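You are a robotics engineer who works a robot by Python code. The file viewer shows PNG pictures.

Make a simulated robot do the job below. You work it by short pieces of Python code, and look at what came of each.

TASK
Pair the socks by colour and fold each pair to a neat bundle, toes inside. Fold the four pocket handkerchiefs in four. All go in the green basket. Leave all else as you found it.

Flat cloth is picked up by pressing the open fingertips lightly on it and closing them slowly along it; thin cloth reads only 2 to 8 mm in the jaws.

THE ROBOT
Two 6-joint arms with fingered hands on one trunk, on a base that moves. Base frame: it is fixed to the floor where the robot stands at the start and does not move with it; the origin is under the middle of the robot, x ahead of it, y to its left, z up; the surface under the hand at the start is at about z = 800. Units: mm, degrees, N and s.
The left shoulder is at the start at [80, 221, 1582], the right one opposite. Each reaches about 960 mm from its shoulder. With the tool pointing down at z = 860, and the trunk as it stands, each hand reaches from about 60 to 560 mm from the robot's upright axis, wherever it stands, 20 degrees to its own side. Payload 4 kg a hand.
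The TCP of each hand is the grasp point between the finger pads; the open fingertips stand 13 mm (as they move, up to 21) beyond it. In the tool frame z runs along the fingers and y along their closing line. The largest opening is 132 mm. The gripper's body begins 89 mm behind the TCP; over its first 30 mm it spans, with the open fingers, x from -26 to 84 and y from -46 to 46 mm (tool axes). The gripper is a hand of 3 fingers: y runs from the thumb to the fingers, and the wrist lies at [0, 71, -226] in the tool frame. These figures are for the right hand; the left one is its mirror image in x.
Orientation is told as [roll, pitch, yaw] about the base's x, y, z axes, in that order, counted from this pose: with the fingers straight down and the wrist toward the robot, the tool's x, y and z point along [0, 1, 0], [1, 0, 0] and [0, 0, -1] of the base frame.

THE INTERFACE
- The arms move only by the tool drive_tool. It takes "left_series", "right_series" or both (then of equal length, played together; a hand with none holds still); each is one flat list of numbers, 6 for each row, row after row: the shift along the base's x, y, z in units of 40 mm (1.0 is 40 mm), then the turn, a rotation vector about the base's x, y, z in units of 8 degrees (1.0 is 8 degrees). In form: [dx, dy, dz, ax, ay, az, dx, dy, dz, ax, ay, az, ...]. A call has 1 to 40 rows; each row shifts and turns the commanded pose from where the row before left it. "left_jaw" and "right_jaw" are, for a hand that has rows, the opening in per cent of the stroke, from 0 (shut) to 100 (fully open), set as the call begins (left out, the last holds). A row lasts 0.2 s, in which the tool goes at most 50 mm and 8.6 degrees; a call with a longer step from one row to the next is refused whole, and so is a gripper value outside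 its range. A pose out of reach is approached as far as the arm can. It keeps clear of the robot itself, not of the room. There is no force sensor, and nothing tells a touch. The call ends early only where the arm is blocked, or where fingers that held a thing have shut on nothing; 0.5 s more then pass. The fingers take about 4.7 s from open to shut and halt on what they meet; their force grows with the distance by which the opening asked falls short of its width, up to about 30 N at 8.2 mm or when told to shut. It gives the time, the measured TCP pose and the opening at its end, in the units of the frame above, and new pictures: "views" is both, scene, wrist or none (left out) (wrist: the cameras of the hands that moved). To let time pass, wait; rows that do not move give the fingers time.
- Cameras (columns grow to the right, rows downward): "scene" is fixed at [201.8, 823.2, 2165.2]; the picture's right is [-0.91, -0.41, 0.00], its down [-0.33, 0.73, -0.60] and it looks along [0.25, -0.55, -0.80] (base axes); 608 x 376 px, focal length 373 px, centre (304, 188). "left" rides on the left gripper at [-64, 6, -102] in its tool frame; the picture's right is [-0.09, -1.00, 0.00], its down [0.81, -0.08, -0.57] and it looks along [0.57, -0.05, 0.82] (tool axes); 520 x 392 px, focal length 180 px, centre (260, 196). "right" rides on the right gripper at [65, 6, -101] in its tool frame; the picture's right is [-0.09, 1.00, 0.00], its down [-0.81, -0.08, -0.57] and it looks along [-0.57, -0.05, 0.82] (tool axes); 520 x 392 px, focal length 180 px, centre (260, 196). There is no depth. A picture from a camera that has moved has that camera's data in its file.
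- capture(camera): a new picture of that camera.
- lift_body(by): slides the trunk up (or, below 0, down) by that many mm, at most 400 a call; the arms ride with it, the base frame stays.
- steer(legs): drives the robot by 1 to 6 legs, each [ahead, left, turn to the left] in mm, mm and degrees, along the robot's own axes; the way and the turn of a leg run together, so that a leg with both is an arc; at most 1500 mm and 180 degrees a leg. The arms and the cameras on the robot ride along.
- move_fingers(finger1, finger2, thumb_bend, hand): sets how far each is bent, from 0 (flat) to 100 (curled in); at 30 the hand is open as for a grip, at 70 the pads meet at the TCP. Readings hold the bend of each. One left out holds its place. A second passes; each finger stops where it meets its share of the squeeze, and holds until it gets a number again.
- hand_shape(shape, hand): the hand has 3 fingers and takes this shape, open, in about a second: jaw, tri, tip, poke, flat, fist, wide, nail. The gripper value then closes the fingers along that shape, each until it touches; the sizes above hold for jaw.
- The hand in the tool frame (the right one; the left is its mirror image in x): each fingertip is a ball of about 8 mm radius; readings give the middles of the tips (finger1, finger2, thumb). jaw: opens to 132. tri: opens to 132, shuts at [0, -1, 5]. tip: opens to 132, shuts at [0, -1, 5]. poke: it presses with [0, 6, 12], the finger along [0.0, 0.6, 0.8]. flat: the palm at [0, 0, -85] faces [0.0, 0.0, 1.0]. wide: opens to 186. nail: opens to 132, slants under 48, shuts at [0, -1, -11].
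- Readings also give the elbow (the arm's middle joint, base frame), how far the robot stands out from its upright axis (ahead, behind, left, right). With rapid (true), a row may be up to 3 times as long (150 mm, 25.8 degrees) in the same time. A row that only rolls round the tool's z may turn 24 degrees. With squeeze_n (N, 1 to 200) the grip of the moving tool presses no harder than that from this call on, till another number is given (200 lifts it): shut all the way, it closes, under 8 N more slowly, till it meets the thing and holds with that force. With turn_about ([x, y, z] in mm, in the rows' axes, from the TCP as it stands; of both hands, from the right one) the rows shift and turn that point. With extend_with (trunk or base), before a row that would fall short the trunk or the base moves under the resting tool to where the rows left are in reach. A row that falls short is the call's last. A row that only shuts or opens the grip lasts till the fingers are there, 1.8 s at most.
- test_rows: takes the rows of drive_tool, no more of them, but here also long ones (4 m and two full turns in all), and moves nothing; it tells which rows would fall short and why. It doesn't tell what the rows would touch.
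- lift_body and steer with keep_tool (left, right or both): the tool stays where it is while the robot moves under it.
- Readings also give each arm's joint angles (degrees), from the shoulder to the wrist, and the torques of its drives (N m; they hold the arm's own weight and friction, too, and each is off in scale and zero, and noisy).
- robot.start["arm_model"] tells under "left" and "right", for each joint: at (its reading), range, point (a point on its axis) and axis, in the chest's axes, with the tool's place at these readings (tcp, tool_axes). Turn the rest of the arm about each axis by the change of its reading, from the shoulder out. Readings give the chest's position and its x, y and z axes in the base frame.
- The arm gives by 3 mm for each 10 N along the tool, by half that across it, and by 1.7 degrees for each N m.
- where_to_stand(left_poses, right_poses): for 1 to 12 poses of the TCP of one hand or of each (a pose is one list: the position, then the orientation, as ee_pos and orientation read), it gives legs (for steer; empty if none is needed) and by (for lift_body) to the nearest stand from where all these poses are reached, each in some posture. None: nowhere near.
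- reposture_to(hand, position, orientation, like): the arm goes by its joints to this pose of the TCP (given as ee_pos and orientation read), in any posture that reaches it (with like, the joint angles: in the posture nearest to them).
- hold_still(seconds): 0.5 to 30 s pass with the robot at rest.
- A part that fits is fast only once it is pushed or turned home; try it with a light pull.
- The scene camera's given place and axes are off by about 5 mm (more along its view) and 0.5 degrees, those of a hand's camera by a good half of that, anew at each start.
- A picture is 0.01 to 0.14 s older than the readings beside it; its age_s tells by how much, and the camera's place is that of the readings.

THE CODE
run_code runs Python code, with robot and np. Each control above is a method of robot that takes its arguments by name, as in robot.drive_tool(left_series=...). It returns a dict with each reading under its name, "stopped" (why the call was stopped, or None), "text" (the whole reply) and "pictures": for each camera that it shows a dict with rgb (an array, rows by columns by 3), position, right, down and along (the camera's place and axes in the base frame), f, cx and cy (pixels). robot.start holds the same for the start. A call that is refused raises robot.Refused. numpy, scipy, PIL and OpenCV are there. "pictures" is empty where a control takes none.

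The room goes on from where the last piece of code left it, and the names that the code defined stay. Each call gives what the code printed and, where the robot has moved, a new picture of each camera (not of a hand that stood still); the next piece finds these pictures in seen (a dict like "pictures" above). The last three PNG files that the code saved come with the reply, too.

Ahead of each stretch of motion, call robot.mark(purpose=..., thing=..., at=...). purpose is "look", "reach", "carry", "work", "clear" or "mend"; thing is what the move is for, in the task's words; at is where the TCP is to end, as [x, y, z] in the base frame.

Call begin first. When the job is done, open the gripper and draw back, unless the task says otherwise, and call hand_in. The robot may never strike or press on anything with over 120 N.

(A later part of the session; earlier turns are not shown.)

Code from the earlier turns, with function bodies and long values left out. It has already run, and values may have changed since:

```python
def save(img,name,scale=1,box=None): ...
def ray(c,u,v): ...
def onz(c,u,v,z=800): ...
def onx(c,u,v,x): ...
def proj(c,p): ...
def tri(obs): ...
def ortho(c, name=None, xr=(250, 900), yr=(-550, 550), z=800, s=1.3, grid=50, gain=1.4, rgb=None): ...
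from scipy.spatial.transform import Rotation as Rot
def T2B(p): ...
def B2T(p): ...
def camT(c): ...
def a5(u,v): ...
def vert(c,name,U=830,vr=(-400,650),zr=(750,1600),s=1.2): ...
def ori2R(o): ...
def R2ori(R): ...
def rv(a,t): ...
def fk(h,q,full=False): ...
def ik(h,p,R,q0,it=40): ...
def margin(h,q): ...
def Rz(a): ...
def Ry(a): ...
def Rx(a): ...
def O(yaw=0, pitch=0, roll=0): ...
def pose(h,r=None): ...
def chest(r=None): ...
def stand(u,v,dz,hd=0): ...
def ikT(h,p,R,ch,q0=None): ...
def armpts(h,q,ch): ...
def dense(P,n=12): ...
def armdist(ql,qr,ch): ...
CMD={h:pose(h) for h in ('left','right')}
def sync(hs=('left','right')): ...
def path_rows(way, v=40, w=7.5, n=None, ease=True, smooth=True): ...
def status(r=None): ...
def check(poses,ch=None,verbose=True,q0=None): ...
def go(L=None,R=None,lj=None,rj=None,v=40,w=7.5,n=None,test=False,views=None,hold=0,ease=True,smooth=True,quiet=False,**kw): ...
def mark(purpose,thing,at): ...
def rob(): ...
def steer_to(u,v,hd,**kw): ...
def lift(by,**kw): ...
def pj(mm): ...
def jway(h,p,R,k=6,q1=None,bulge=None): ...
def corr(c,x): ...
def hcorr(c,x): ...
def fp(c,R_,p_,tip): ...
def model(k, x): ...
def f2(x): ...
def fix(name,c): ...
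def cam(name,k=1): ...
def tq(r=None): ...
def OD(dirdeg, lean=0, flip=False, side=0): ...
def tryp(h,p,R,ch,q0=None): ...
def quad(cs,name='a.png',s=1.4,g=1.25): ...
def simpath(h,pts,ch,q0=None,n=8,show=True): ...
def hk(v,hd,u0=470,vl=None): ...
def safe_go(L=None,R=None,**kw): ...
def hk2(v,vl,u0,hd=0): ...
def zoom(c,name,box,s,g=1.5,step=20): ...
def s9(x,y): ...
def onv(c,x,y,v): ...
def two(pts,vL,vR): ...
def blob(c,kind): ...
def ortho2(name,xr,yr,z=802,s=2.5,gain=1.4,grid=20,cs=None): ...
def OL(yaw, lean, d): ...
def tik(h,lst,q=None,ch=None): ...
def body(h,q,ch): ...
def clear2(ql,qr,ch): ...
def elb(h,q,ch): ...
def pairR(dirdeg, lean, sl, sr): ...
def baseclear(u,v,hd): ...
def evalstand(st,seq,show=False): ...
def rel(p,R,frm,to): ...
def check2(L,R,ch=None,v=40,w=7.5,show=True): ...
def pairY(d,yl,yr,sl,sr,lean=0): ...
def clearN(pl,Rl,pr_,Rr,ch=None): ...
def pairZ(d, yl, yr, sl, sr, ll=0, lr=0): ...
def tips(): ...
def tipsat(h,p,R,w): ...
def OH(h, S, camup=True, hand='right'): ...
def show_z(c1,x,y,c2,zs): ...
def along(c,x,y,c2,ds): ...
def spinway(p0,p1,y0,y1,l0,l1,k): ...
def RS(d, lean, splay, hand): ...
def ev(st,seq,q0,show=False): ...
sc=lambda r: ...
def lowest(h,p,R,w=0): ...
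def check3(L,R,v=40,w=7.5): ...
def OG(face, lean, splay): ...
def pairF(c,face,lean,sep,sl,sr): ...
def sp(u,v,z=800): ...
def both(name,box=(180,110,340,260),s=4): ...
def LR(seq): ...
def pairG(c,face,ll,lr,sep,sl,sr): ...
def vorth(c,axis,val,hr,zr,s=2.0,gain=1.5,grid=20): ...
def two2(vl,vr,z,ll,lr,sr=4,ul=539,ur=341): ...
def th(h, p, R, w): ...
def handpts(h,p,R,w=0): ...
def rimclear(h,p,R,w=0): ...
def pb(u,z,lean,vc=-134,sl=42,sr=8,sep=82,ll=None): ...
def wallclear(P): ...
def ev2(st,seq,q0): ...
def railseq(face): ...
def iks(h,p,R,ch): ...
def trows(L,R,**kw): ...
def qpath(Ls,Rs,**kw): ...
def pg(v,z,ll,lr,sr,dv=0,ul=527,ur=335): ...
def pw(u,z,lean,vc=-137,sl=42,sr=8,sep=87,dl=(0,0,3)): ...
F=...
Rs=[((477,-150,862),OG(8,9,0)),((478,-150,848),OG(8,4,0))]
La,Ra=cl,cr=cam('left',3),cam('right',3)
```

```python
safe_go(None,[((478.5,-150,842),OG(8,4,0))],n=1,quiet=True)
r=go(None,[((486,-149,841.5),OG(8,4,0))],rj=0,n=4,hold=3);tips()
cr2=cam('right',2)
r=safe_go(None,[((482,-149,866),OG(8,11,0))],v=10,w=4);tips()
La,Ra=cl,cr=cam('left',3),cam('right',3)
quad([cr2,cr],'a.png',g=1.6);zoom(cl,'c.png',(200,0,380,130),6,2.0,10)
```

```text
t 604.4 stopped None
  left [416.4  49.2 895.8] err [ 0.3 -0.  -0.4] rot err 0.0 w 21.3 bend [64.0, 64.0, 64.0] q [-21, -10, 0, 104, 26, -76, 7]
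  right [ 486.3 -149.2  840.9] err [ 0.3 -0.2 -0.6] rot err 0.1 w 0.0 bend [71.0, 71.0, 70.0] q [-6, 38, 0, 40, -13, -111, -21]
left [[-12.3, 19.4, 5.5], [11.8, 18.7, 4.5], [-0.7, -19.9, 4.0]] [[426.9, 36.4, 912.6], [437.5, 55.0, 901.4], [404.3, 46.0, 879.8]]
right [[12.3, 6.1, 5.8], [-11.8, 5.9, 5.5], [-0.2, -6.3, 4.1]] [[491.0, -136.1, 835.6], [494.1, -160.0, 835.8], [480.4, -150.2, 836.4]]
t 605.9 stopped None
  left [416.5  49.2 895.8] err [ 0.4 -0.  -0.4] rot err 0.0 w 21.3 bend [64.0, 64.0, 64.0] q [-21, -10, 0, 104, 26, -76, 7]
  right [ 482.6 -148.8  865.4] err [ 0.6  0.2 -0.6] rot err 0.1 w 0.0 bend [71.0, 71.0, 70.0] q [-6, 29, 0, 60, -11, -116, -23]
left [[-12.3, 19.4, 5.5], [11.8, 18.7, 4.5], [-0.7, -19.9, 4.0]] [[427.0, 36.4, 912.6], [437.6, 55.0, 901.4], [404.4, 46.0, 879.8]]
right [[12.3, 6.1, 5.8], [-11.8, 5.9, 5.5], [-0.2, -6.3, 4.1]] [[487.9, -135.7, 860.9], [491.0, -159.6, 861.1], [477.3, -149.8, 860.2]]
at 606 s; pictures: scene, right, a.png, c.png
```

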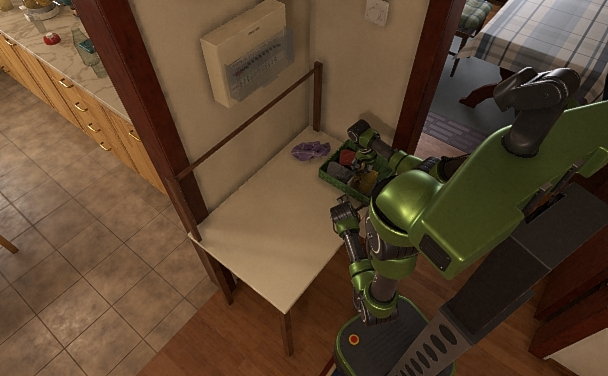

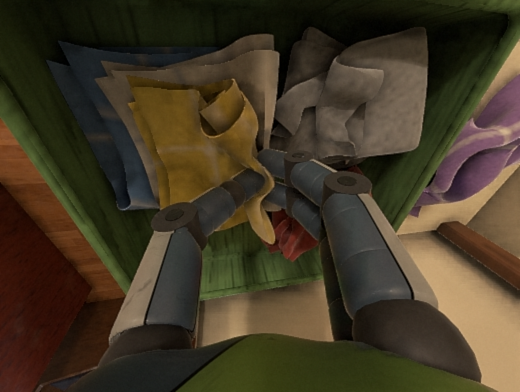

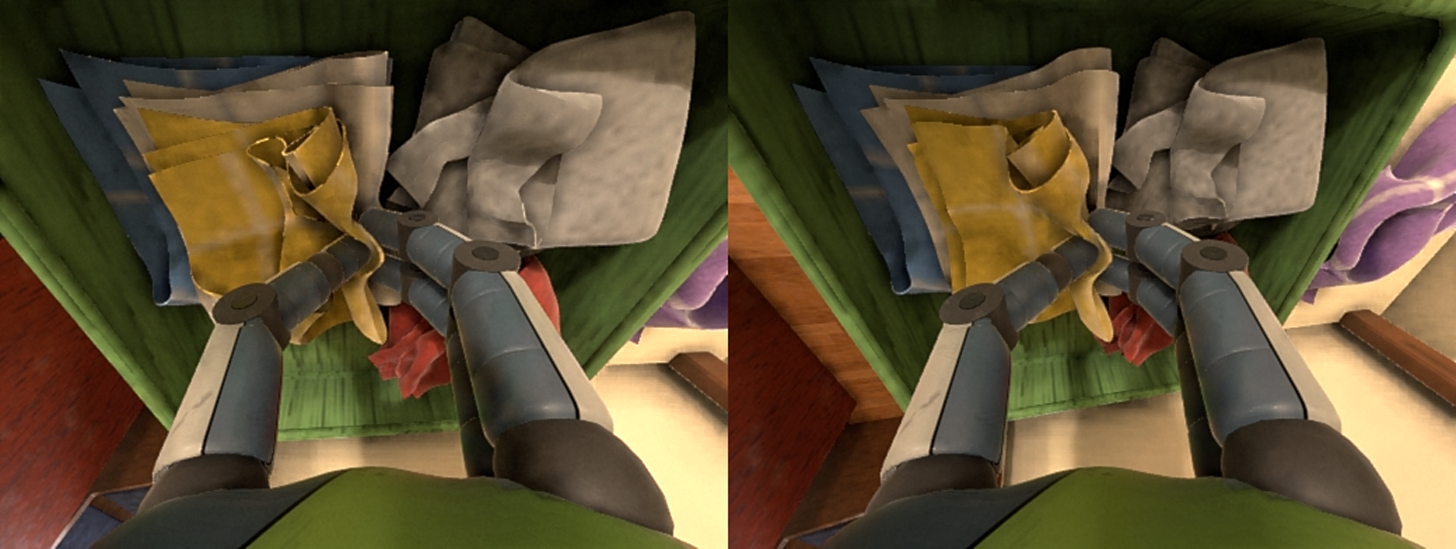

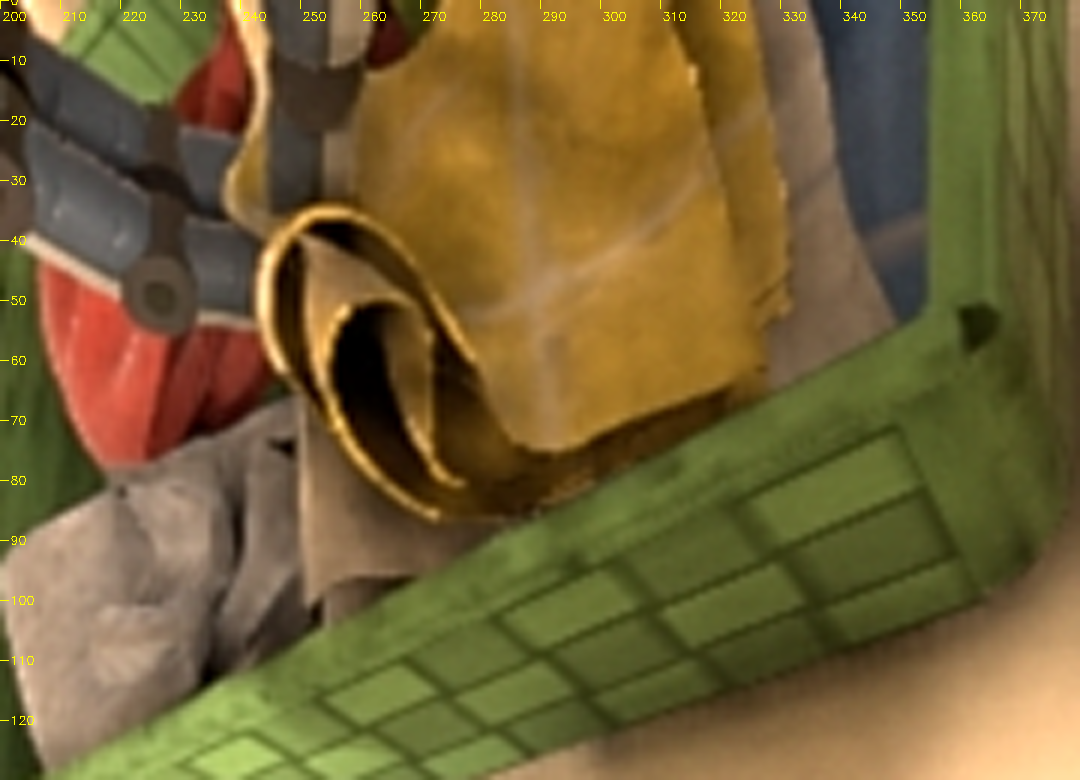

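```python
lift(58)
r=safe_go(None,[((462,-149,955),OG(7,28,0)),((440,-148,990),OG(6,40,0))],v=22,w=6,hold=2)
La,Ra=cl,cr=cam('left',3),cam('right',3);cs=cam('scene',3)
quad([cl,cr],'a.png',g=1.5);zoom(cr,'b.png',(90,60,330,260),4,2.0,10);zoom(cs,'c.png',(325,125,405,210),10,1.5,10)
```

```text
t 607.2 stopped None
  left [415.7  48.8 952.8] err [0. 0. 0.] rot err 0.0 w 21.3 bend [64.0, 64.0, 64.0] q [-21, -10, 0, 104, 26, -76, 7]
  right [ 482.2 -148.8  922.2] err [0. 0. 0.] rot err 0.0 w 0.0 bend [71.0, 71.0, 70.0] q [-6, 29, 0, 60, -11, -116, -23]
t 609.7 stopped None
  left [416.1  48.7 953.3] err [ 0.4 -0.1  0.5] rot err 0.1 w 21.3 bend [64.0, 64.0, 64.0] q [-21, -10, 0, 104, 26, -76, 7]
  right [ 440.3 -148.4  991.7] err [ 0.3 -0.4  1.7] rot err 0.5 w 0.0 bend [71.0, 71.0, 70.0] q [1, 6, 0, 103, -1, -108, -26]
at 610 s; pictures: scene, right, left, a.png, b.png, c.png
```

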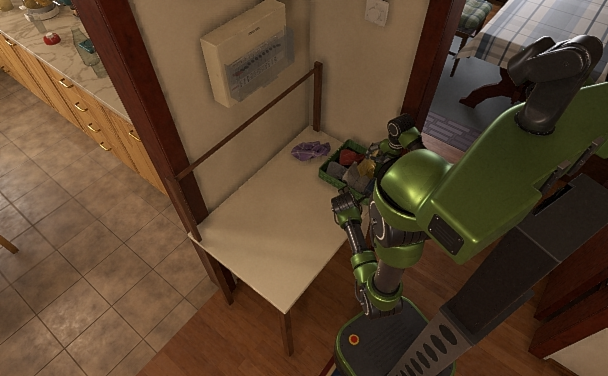

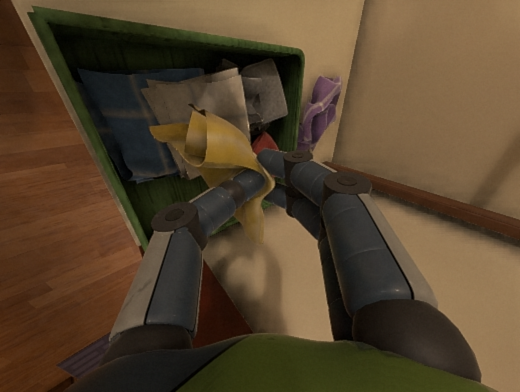

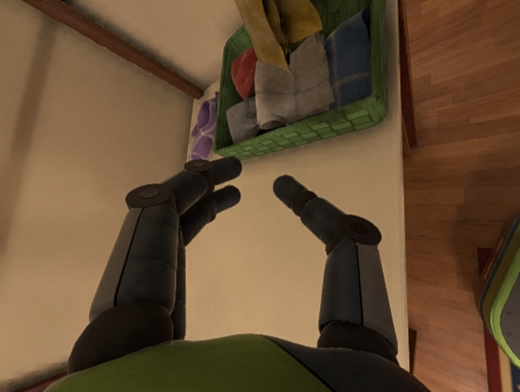

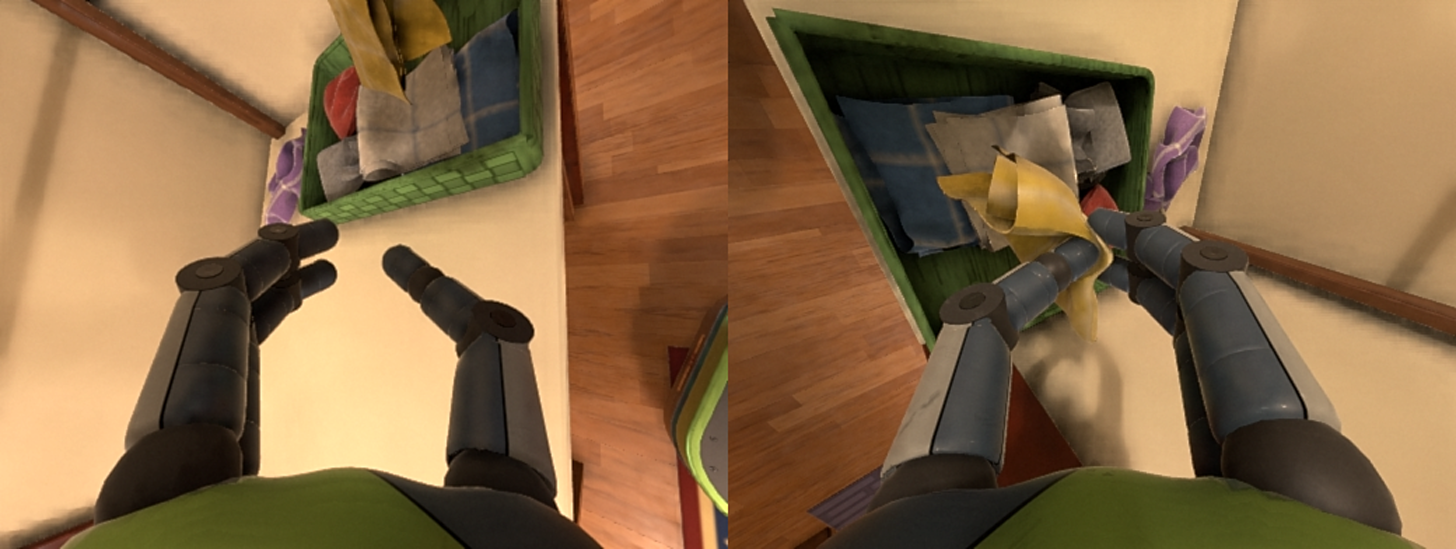

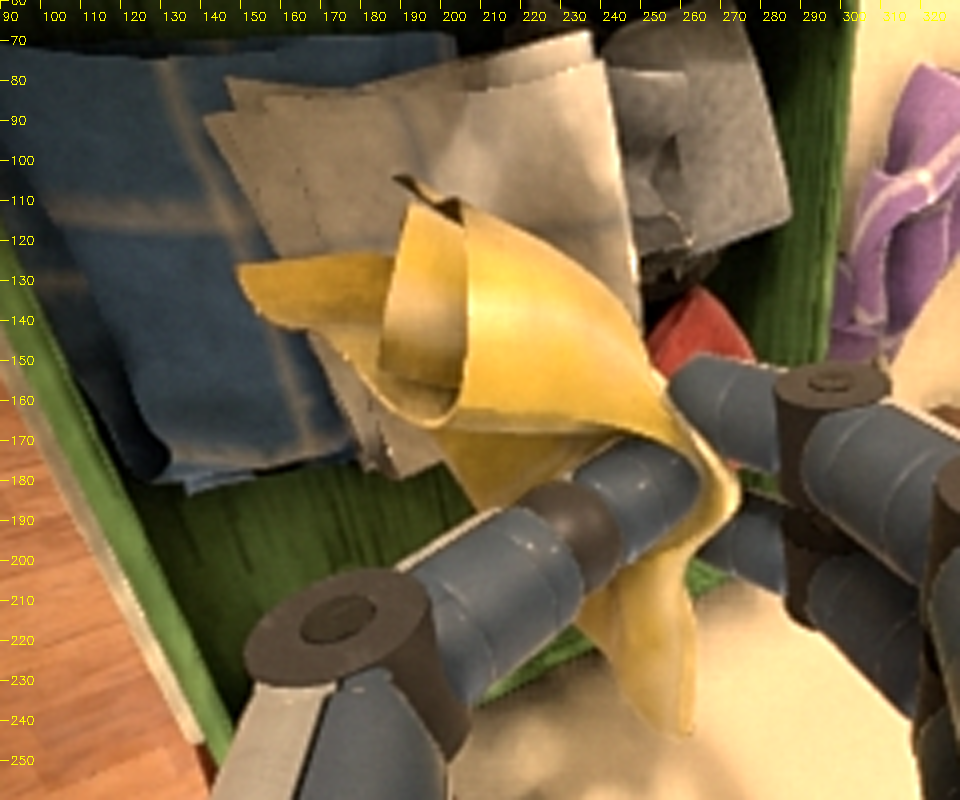

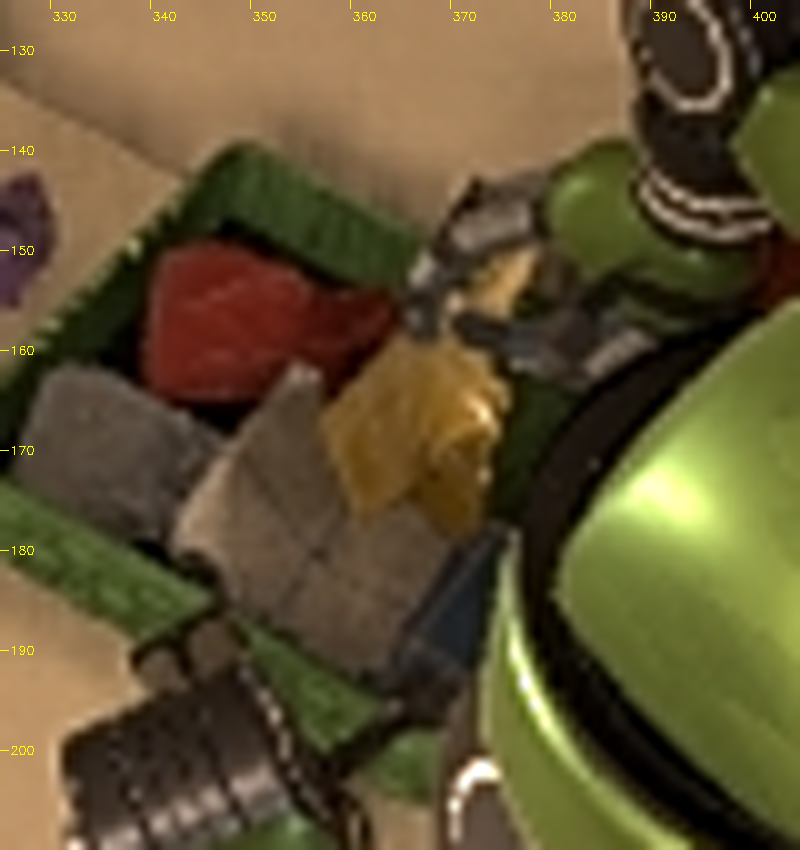

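```python
ortho2('c.png',(340,640),(-300,-20),z=828,s=2.2,cs=(cl,cr),gain=1.8)
Ls=[((380,120,945),OG(0,52,-42)),((300,185,885),OG(0,66,-42)),((268,200,830),OG(0,78,-45))]
Rs=[((420,-90,1003),OG(4,44,0)),((375,5,1000),OG(2,46,0)),((340,65,965),OG(0,45,0))]
check3(Ls,Rs,v=30)
mark('mend','yellow handkerchief',(340,65,965))
r=safe_go(Ls,Rs,v=30,hold=2)
La,Ra=cl,cr=cam('left',3),cam('right',3);cs=cam('scene',3)
quad([cl,cr],'a.png',g=1.4);zoom(cs,'b.png',(315,170,405,260),9,1.5,10)
```

```text
[129, 139, 145, 149, 155, 157, 160, 162, 160, 156, 152] [8, 8, 9, 10, 11, 12, 13, 13, 15, 17, 18]
t 612.8 stopped None
  left [268.  200.4 831.5] err [-0.   0.4  1.5] rot err 0.1 w 21.3 bend [64.0, 64.0, 64.0] q [-37, -35, 0, 84, -9, -6, 22]
  right [339.9  64.1 966.7] err [-0.1 -0.9  1.7] rot err 0.1 w 0.0 bend [71.0, 71.0, 70.0] q [-36, -15, 0, 117, -2, -97, 17]
at 613 s; pictures: scene, right, left, c.png, a.png, b.png
```

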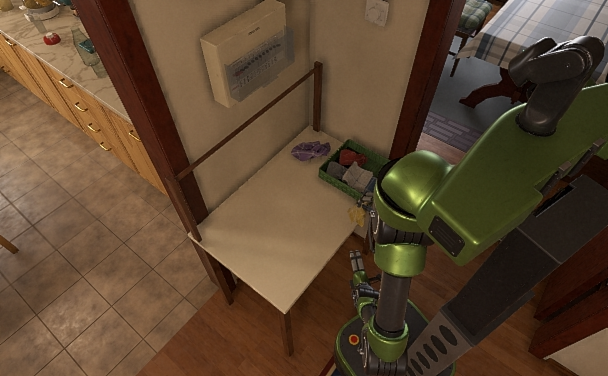

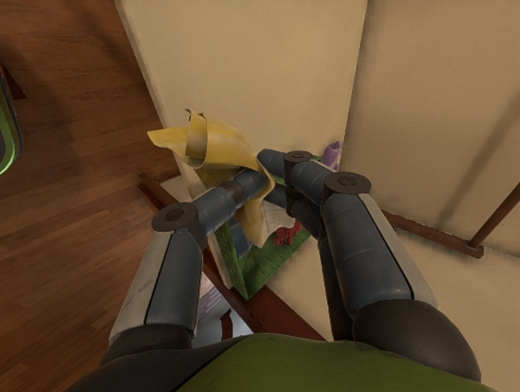

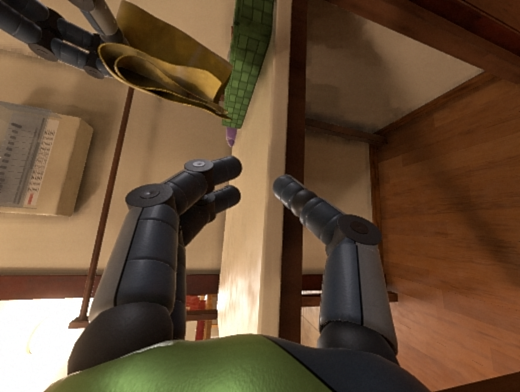

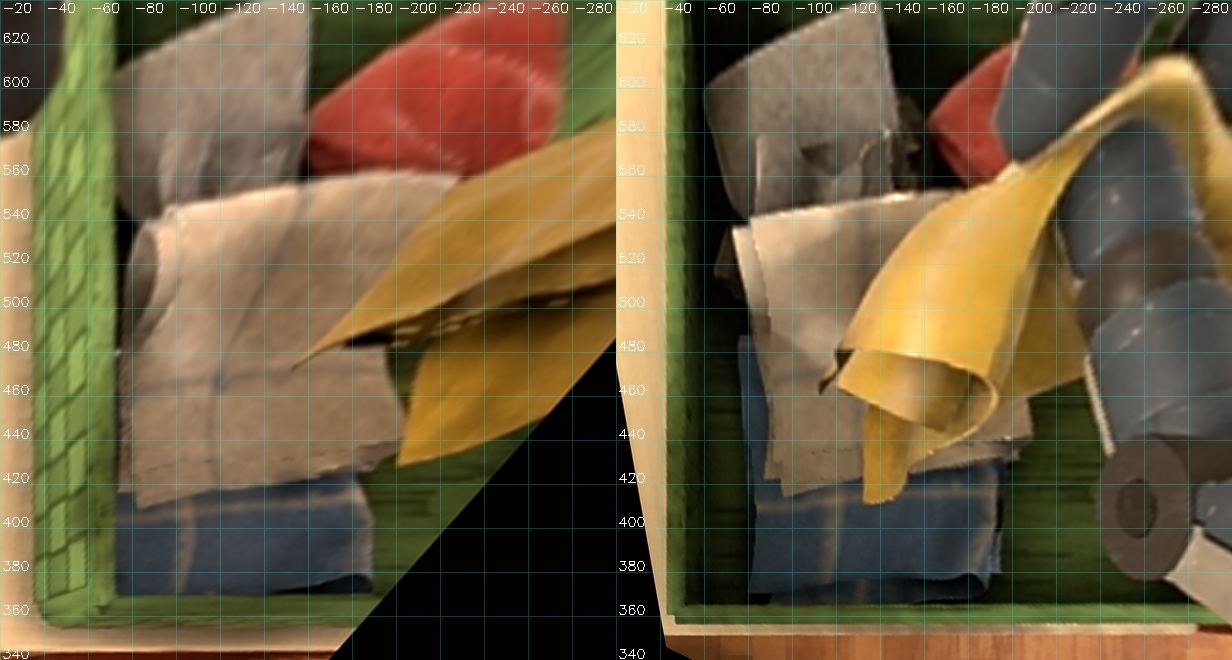

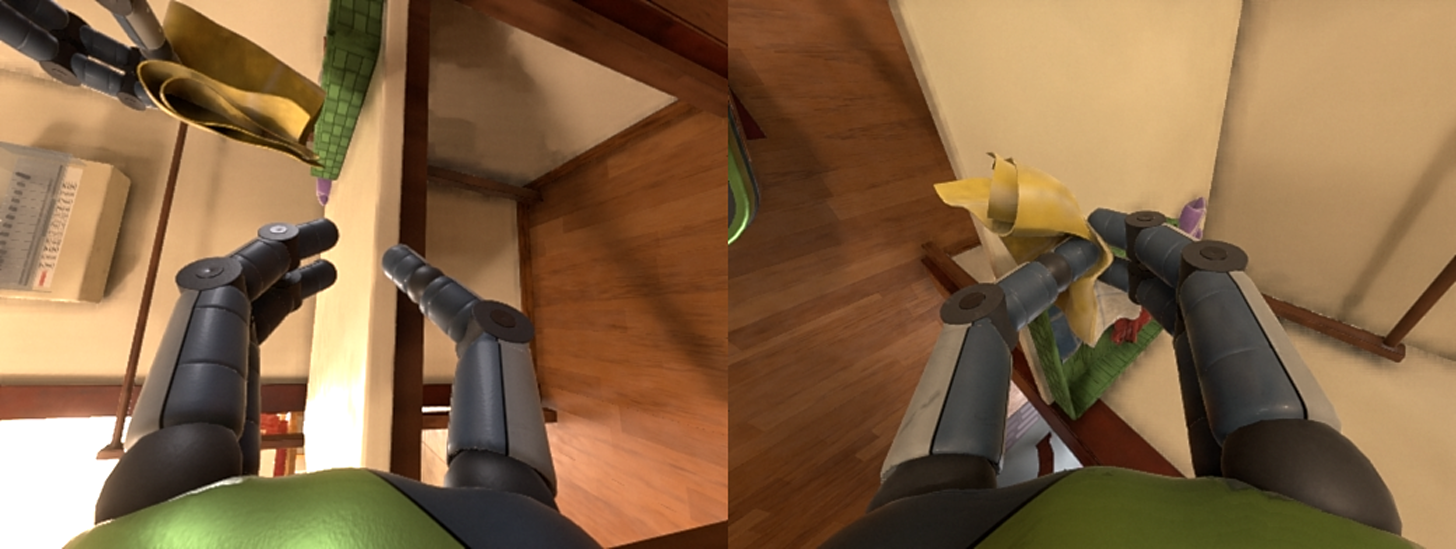

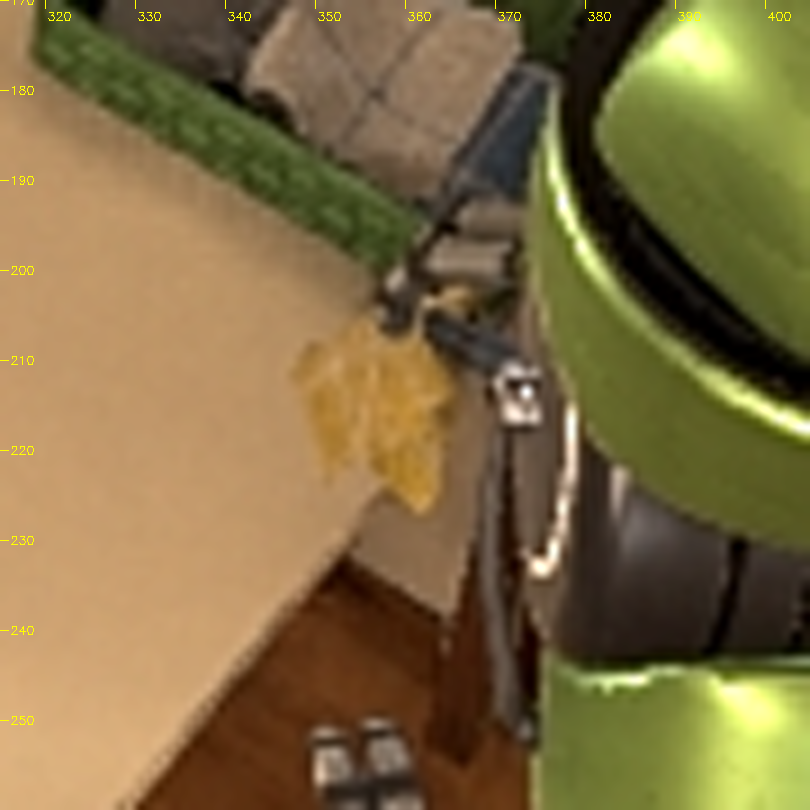

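```python
zoom(cl,'a.png',(85,0,250,130),7,1.7,10);zoom(cr,'b.png',(135,95,300,255),6,1.7,10)
```

```text
at 613 s; pictures: a.png, b.png
```

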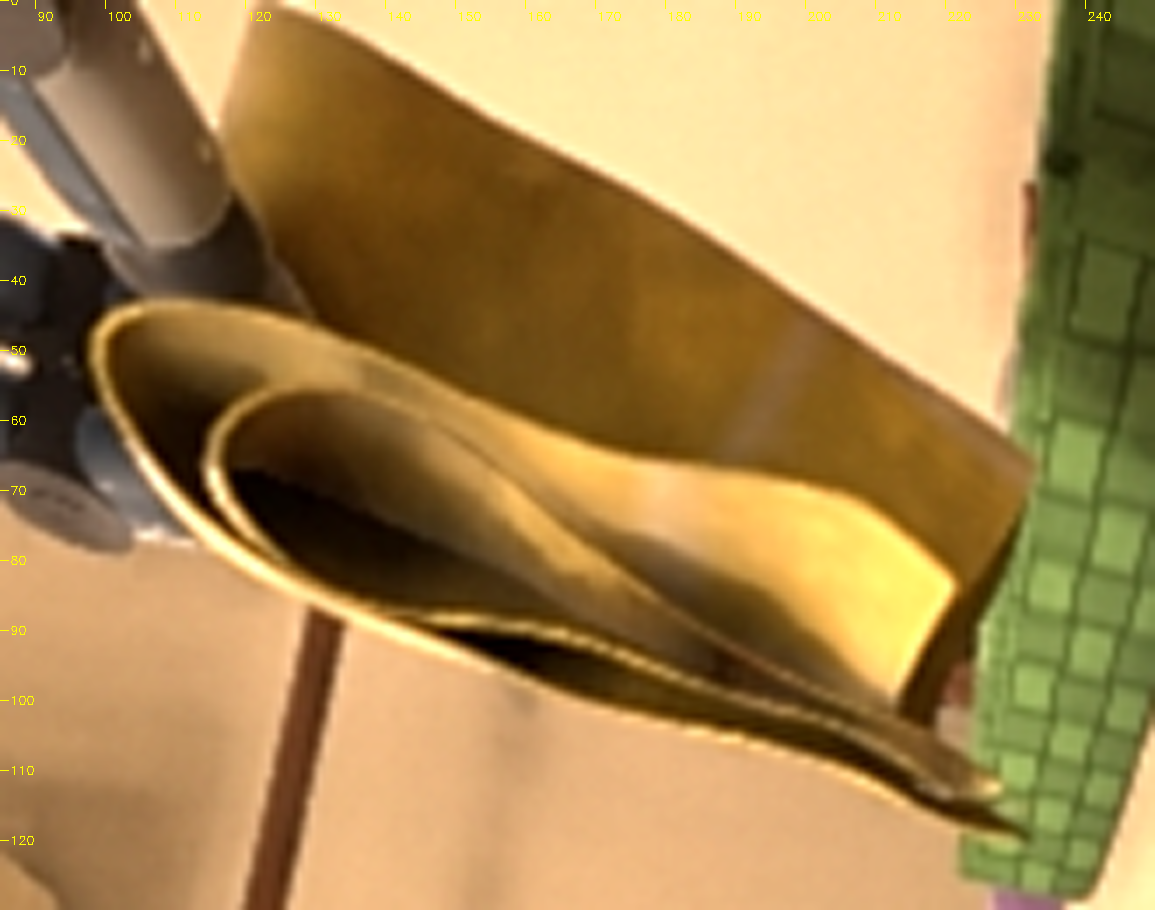

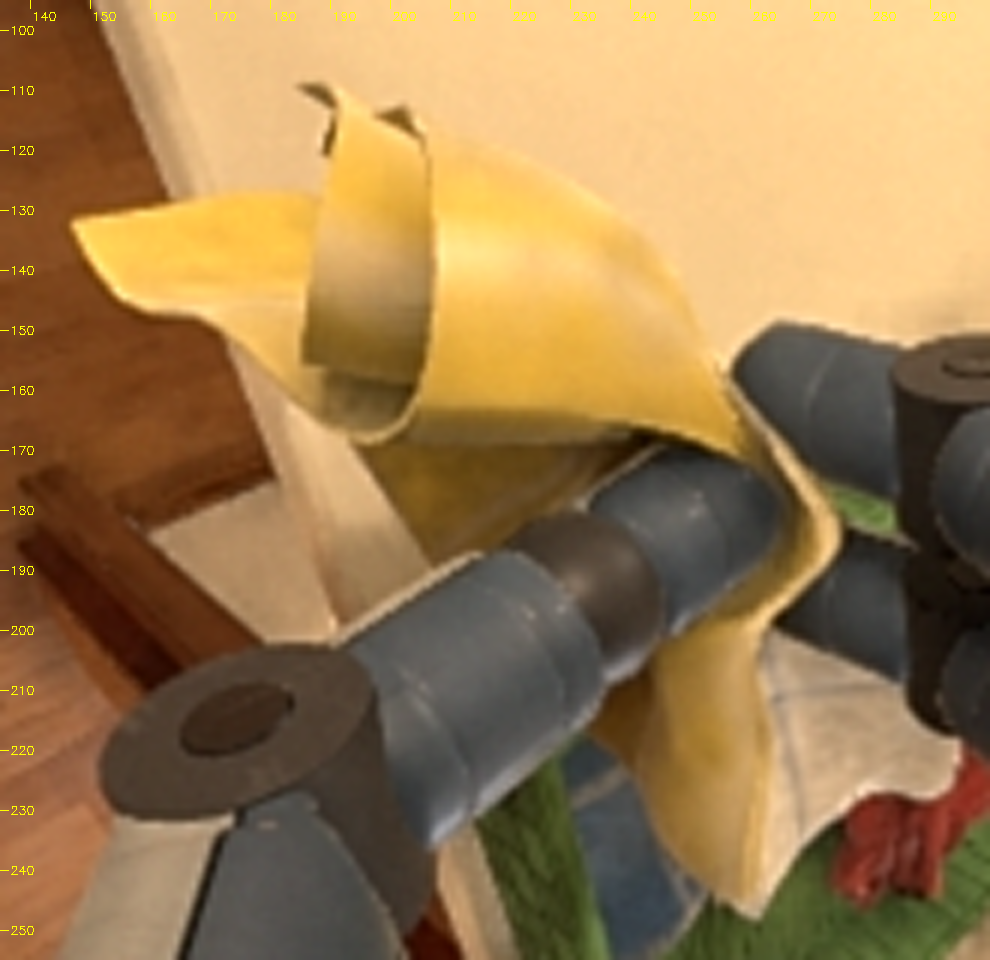

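```python
F={'L4 corner':((221,84),(147,132)),'L1 corner':((232,119.5),(202,113)),'L1b':((232,119.5),(184.5,109.5)),'L3 corner':((228,112),(184.5,109.5)),'L3b':((228,112),(189,121)),'loop top':((101,46),(206,160)),'hinge right':((123,0),(261,248))}
for k_,(a,b) in F.items():
    p,e=tri([(cl,*a),(cr,*b)]);print(k_,p.round(1),round(e[0],1))
for z in (840,850,860): print(z,onz(cl,232,66.5,z).round(),onz(cs,361.5,227,z).round(),onz(cs,352,223.5,z).round(),onz(cr,147,132,z).round(),onz(cr,197,172,z).round(),onz(cr,231,216,z).round())
print(tri([(cl,221,84),(cs,361.5,227)]),tri([(cl,232,119.5),(cs,352,223.5)]),tri([(cl,232,66.5),(cs,366,213)]))
```

```text
L4 corner [311.3  90.4 862.4] 0.3
L1 corner [373.5  89.9 844.9] 2.3
L1b [356.2  98.4 845.7] 0.3
L3 corner [351.4  96.6 852.1] 3.6
L3b [355.3  88.9 851.3] 0.7
loop top [308.9  88.2 961.4] 1.3
hinge right [331.7   6.4 968.8] 0.5
840 [ 771. -384.  840.] [319.  77. 840.] [359.  87. 840.] [316.  86. 840.] [350.  28. 840.] [382. -66. 840.]
850 [435. -53. 850.] [316.  83. 850.] [356.  93. 850.] [314.  88. 850.] [347.  33. 850.] [376. -57. 850.]
860 [ 98. 277. 860.] [314.  89. 860.] [353.  99. 860.] [312.  90. 860.] [343.  38. 860.] [371. -47. 860.]
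(array([313.03574071,  89.86515912, 862.34598028]), [np.float64(0.42702002839715764), np.float64(0.42702002839698244)]) (array([357.94825431,  93.7720835 , 846.35892063]), [np.float64(2.823345346057736), np.float64(2.823345346057854)]) (array([342.54078551,  25.07132774, 854.95932419]), [np.float64(8.904092104314886), np.float64(8.904092104314662)])
at 613 s; pictures: none, as the robot has not moved
```

```python
Rs=[((324,68,925),OG(0,42,0)),((324,68,858),OG(0,38,0)),((360,68,843),OG(0,34,0)),((405,68,828),OG(0,30,0)),((436,68,822),OG(0,27,0))]
Ls=[(None,None)]*5
check3(Ls,Rs,v=20);print([lowest('right',*x) for x in Rs])
mark('mend','yellow handkerchief',(436,68,822))
r=safe_go(None,Rs,v=20,hold=1)
La,Ra=cl,cr=cam('left',3),cam('right',3);cs=cam('scene',3)
quad([cl,cr],'a.png',g=1.4);zoom(cs,'b.png',(315,170,405,260),9,1.5,10)
```

```text
[146, 132, 118, 102, 87, 77, 73, 77, 83, 89, 98, 111, 118] [19, 20, 22, 24, 26, 27, 26, 25, 24, 23, 23, 22, 22]
[(np.float64(906.1), 7), (np.float64(841.4), 7), (np.float64(827.2), 2), (np.float64(812.5), 2), (np.float64(806.8), 2)]
t 616.4 stopped None
  left [268.2 200.6 831.6] err [0.2 0.6 1.6] rot err 0.2 w 21.3 bend [64.0, 64.0, 64.0] q [-37, -35, 0, 84, -10, -6, 23]
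  right [435.2  67.4 824.7] err [-0.8 -0.6  2.7] rot err 0.4 w 0.0 bend [71.0, 71.0, 70.0] q [-30, 12, 0, 69, 2, -93, 11]
at 616 s; pictures: scene, right, a.png, b.png
```

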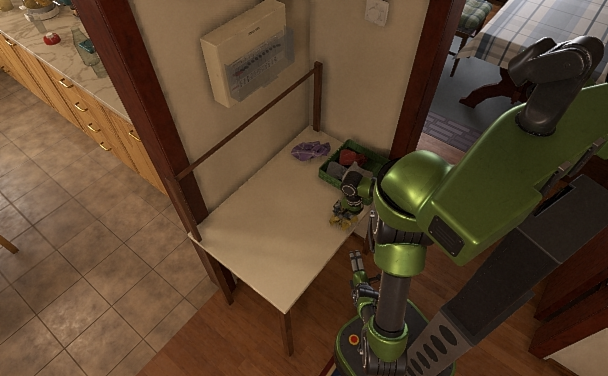

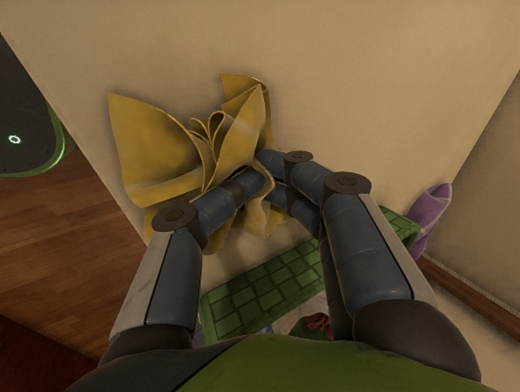

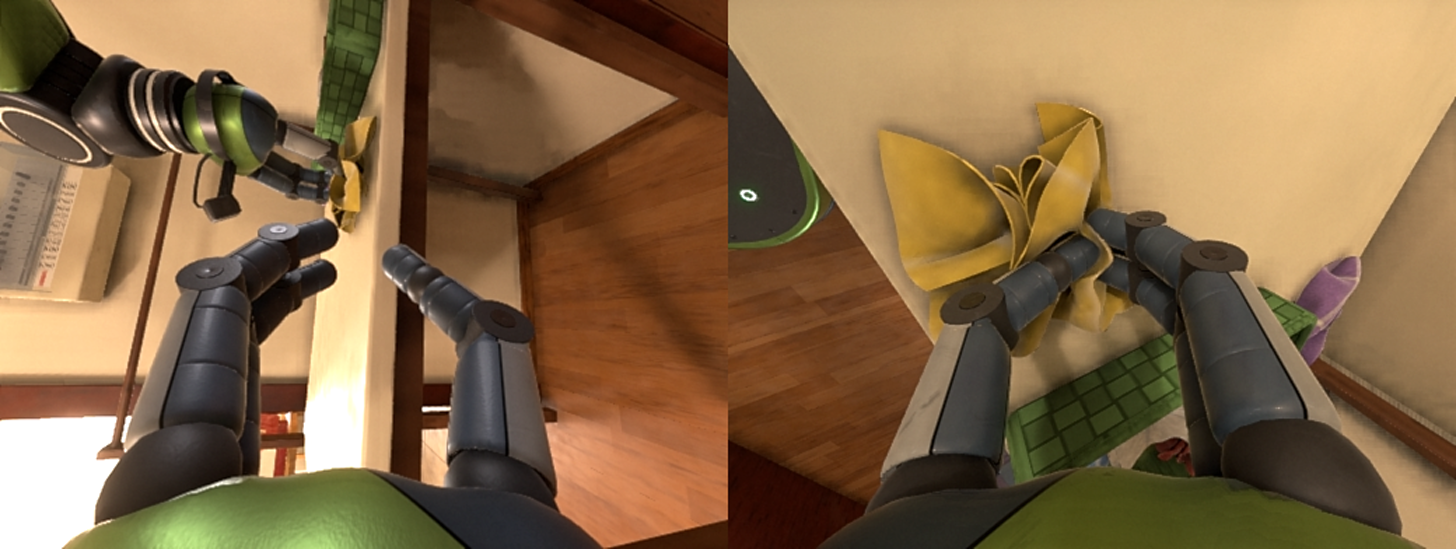

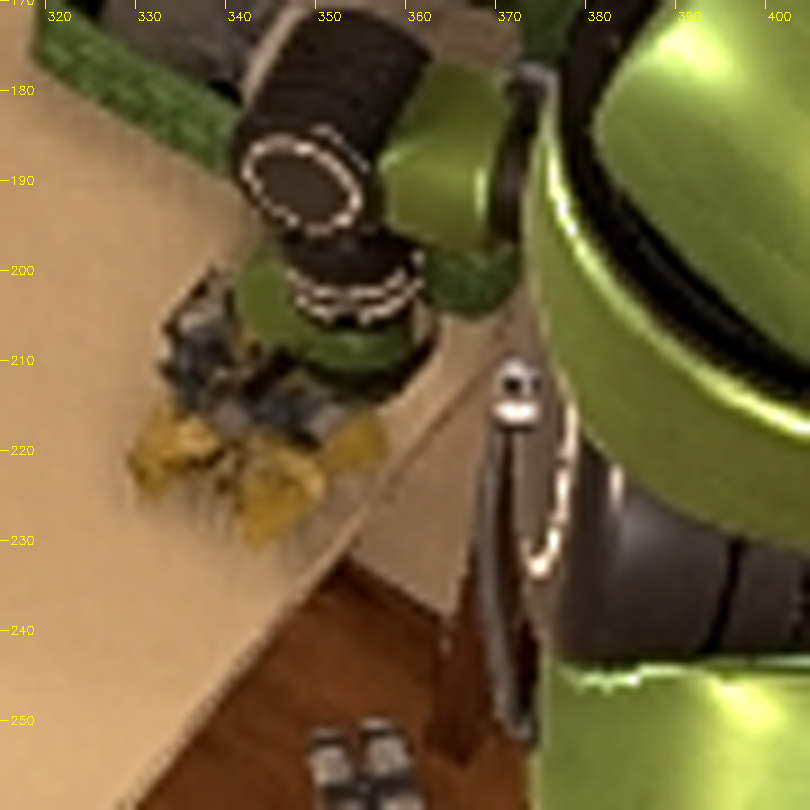

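```python
Rs=[((415,68,890),OG(0,32,0)),((375,68,955),OG(0,40,0)),((310,68,962),OG(0,40,0)),((292,68,925),OG(0,36,0)),((292,68,868),OG(0,32,0))]
check3(Ls,Rs,v=26)
mark('mend','yellow handkerchief',(292,68,868))
r=safe_go(None,Rs,v=26,hold=1)
La,Ra=cl,cr=cam('left',3),cam('right',3);cs=cam('scene',3)
quad([cl,cr],'a.png',g=1.4);zoom(cs,'b.png',(315,190,405,280),9,1.5,10)
```

```text
[122, 131, 136, 143, 152, 155, 152, 147, 144, 129, 114, 95, 86] [21, 18, 15, 13, 12, 12, 12, 13, 13, 14, 16, 18, 19]
t 619.7 stopped None
  left [268.1 200.4 831.5] err [0.1 0.4 1.5] rot err 0.2 w 21.3 bend [64.0, 64.0, 64.0] q [-37, -35, 0, 84, -10, -6, 23]
  right [291.6  67.6 869.9] err [-0.4 -0.4  1.9] rot err 0.4 w 0.0 bend [71.0, 71.0, 70.0] q [-36, -14, 0, 104, 2, -97, 18]
at 620 s; pictures: scene, right, a.png, b.png
```

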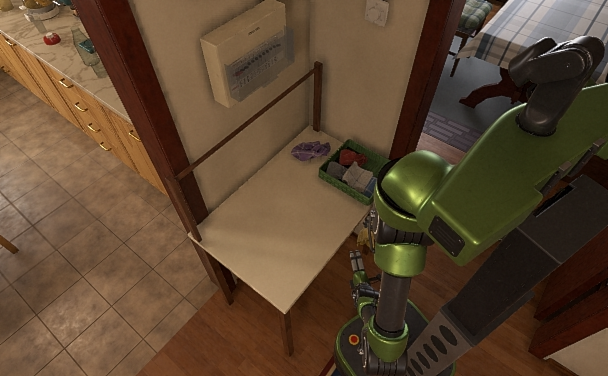

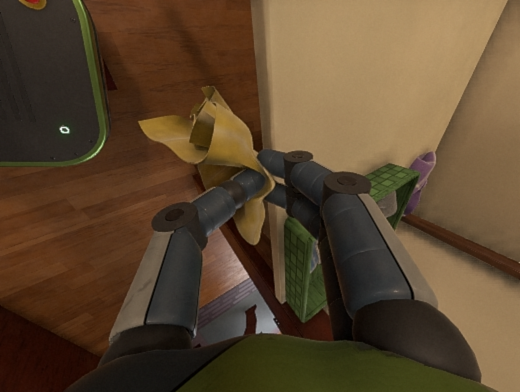

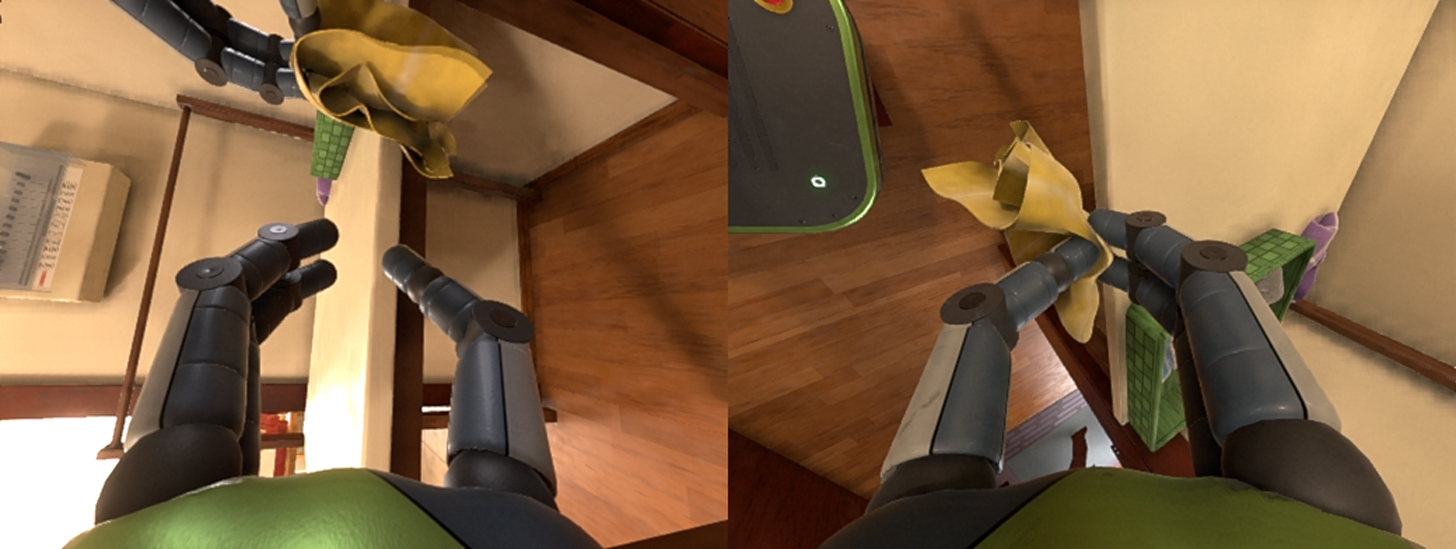

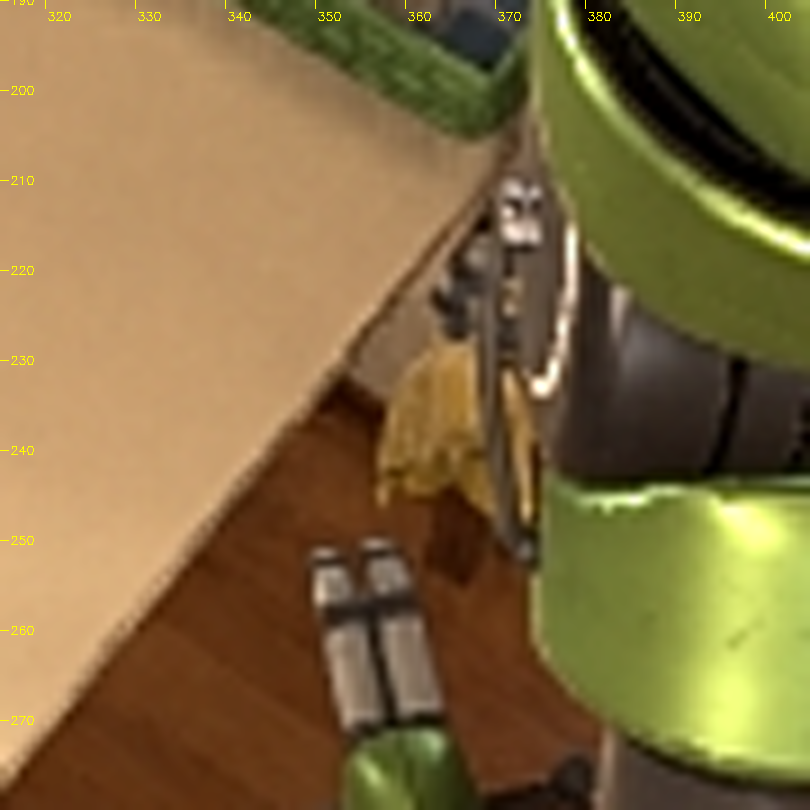

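```python
zoom(cl,'a.png',(195,0,365,140),6,1.7,10);zoom(cr,'b.png',(125,75,290,255),5,1.7,10)
print(tri([(cl,352,53),(cr,138.5,121)]))
```

```text
(array([236.95782763, 102.74193323, 774.80397698]), [np.float64(0.2248422926859635), np.float64(0.22484229268603878)])
at 620 s; pictures: a.png, b.png
```

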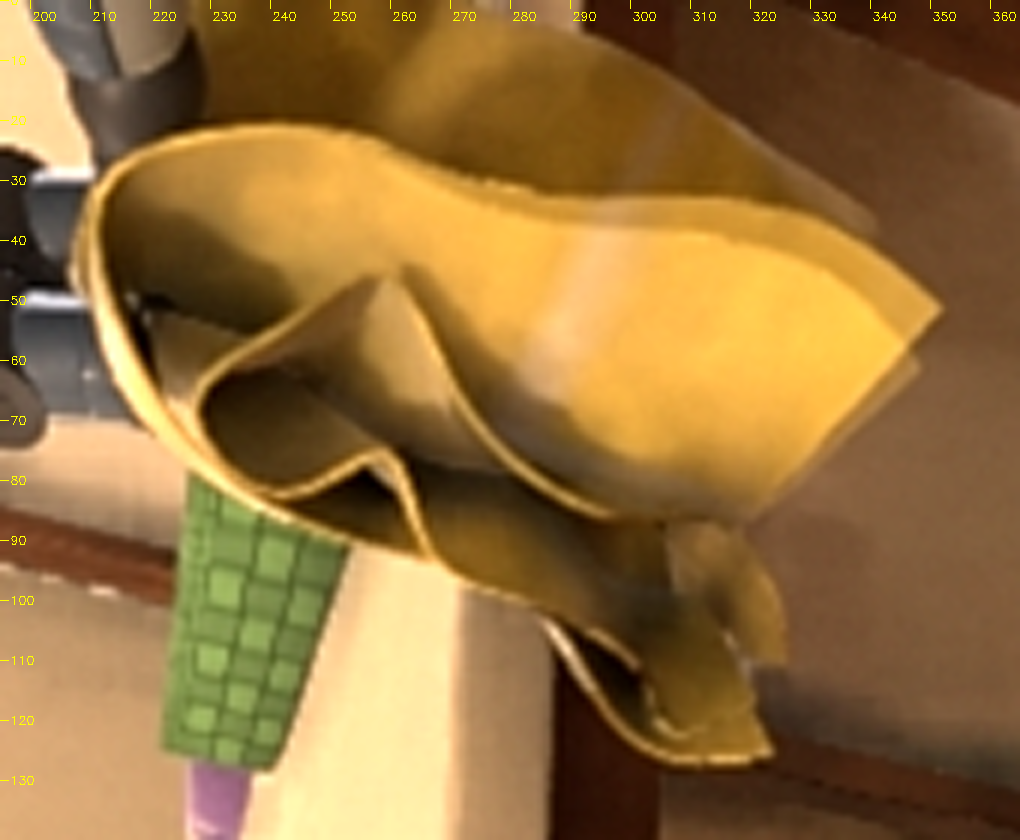

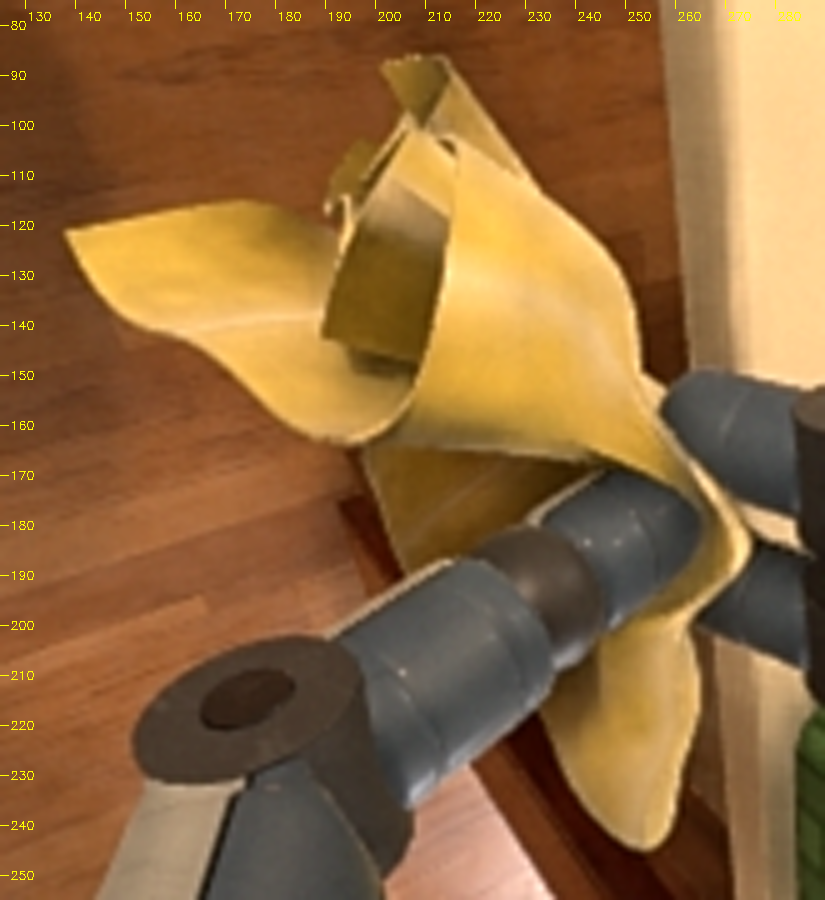

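```python
Rs=[((292,66,925),OG(0,35,0)),((335,62,958),OG(0,37,0)),((440,55,955),OG(0,32,0))]
RLg=OH(-5,80,True,'left')
from scipy.spatial.transform import Slerp
def mixR(A,B,t): return Slerp([0,1],Rot.from_matrix(np.array([A,B])))([t]).as_matrix()[0]
R0_=CMD['left'][1]
Ls=[((262,200,835),mixR(R0_,RLg,0.2)),((275,175,850),mixR(R0_,RLg,0.5)),((325,105,875),RLg)]
qpath(Ls,Rs,v=30);print(trows(Ls,Rs,v=30))
```

```text
[-49, -34, 0, 83, -53, -11, 78] [-34, -16, 0, 107, 2, -98, 16] wall 309 arms 96
[-57, -33, 0, 82, -78, -14, 115] [-34, -17, 0, 111, 2, -100, 16] wall 309 arms 115
[-64, -33, 0, 80, -91, -19, 139] [-34, -17, 0, 115, 2, -102, 16] wall 310 arms 124
[-70, -32, 0, 78, -97, -24, 155] [-34, -17, 0, 117, 1, -103, 16] wall 308 arms 129
[-73, -30, 0, 77, -101, -27, 166] [-33, -16, 0, 117, 1, -105, 15] wall 305 arms 131
[-75, -28, 0, 76, -104, -30, 172] [-32, -14, 0, 117, 1, -106, 14] wall 301 arms 121
[-76, -26, 0, 74, -106, -34, 172] [-31, -12, 0, 116, 1, -106, 13] wall 297 arms 105
[-78, -24, 0, 72, -108, -38, 172] [-30, -10, 0, 114, 1, -107, 12] wall 293 arms 91
[-78, -21, 0, 70, -109, -41, 172] [-30, -7, 0, 111, 1, -108, 12] wall 289 arms 80
[-79, -19, 0, 68, -110, -44, 172] [-29, -4, 0, 109, 1, -109, 11] wall 287 arms 72
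[-78, -15, 0, 65, -111, -47, 172] [-28, -1, 0, 106, 1, -110, 10] wall 285 arms 69
[-78, -12, 0, 62, -112, -50, 172] [-27, 2, 0, 102, 1, -110, 10] wall 284 arms 70
[-77, -8, 0, 58, -112, -53, 172] [-27, 5, 0, 99, 1, -111, 9] wall 283 arms 72
[-76, -6, 0, 57, -112, -54, 172] [-26, 6, 0, 97, 1, -111, 9] wall 282 arms 75
left hand would fall short: row 6, 7, 8, 9, 10, 11, 12, 13, 14 (row 6: joint 6 at its end (1 is at the shoulder); short by 5.0 mm and 4.0 degrees; another posture of the arm reaches the last pose; with extend_with the robot looks for a place from which the rows are in reach)
at 620 s; pictures: scene
```

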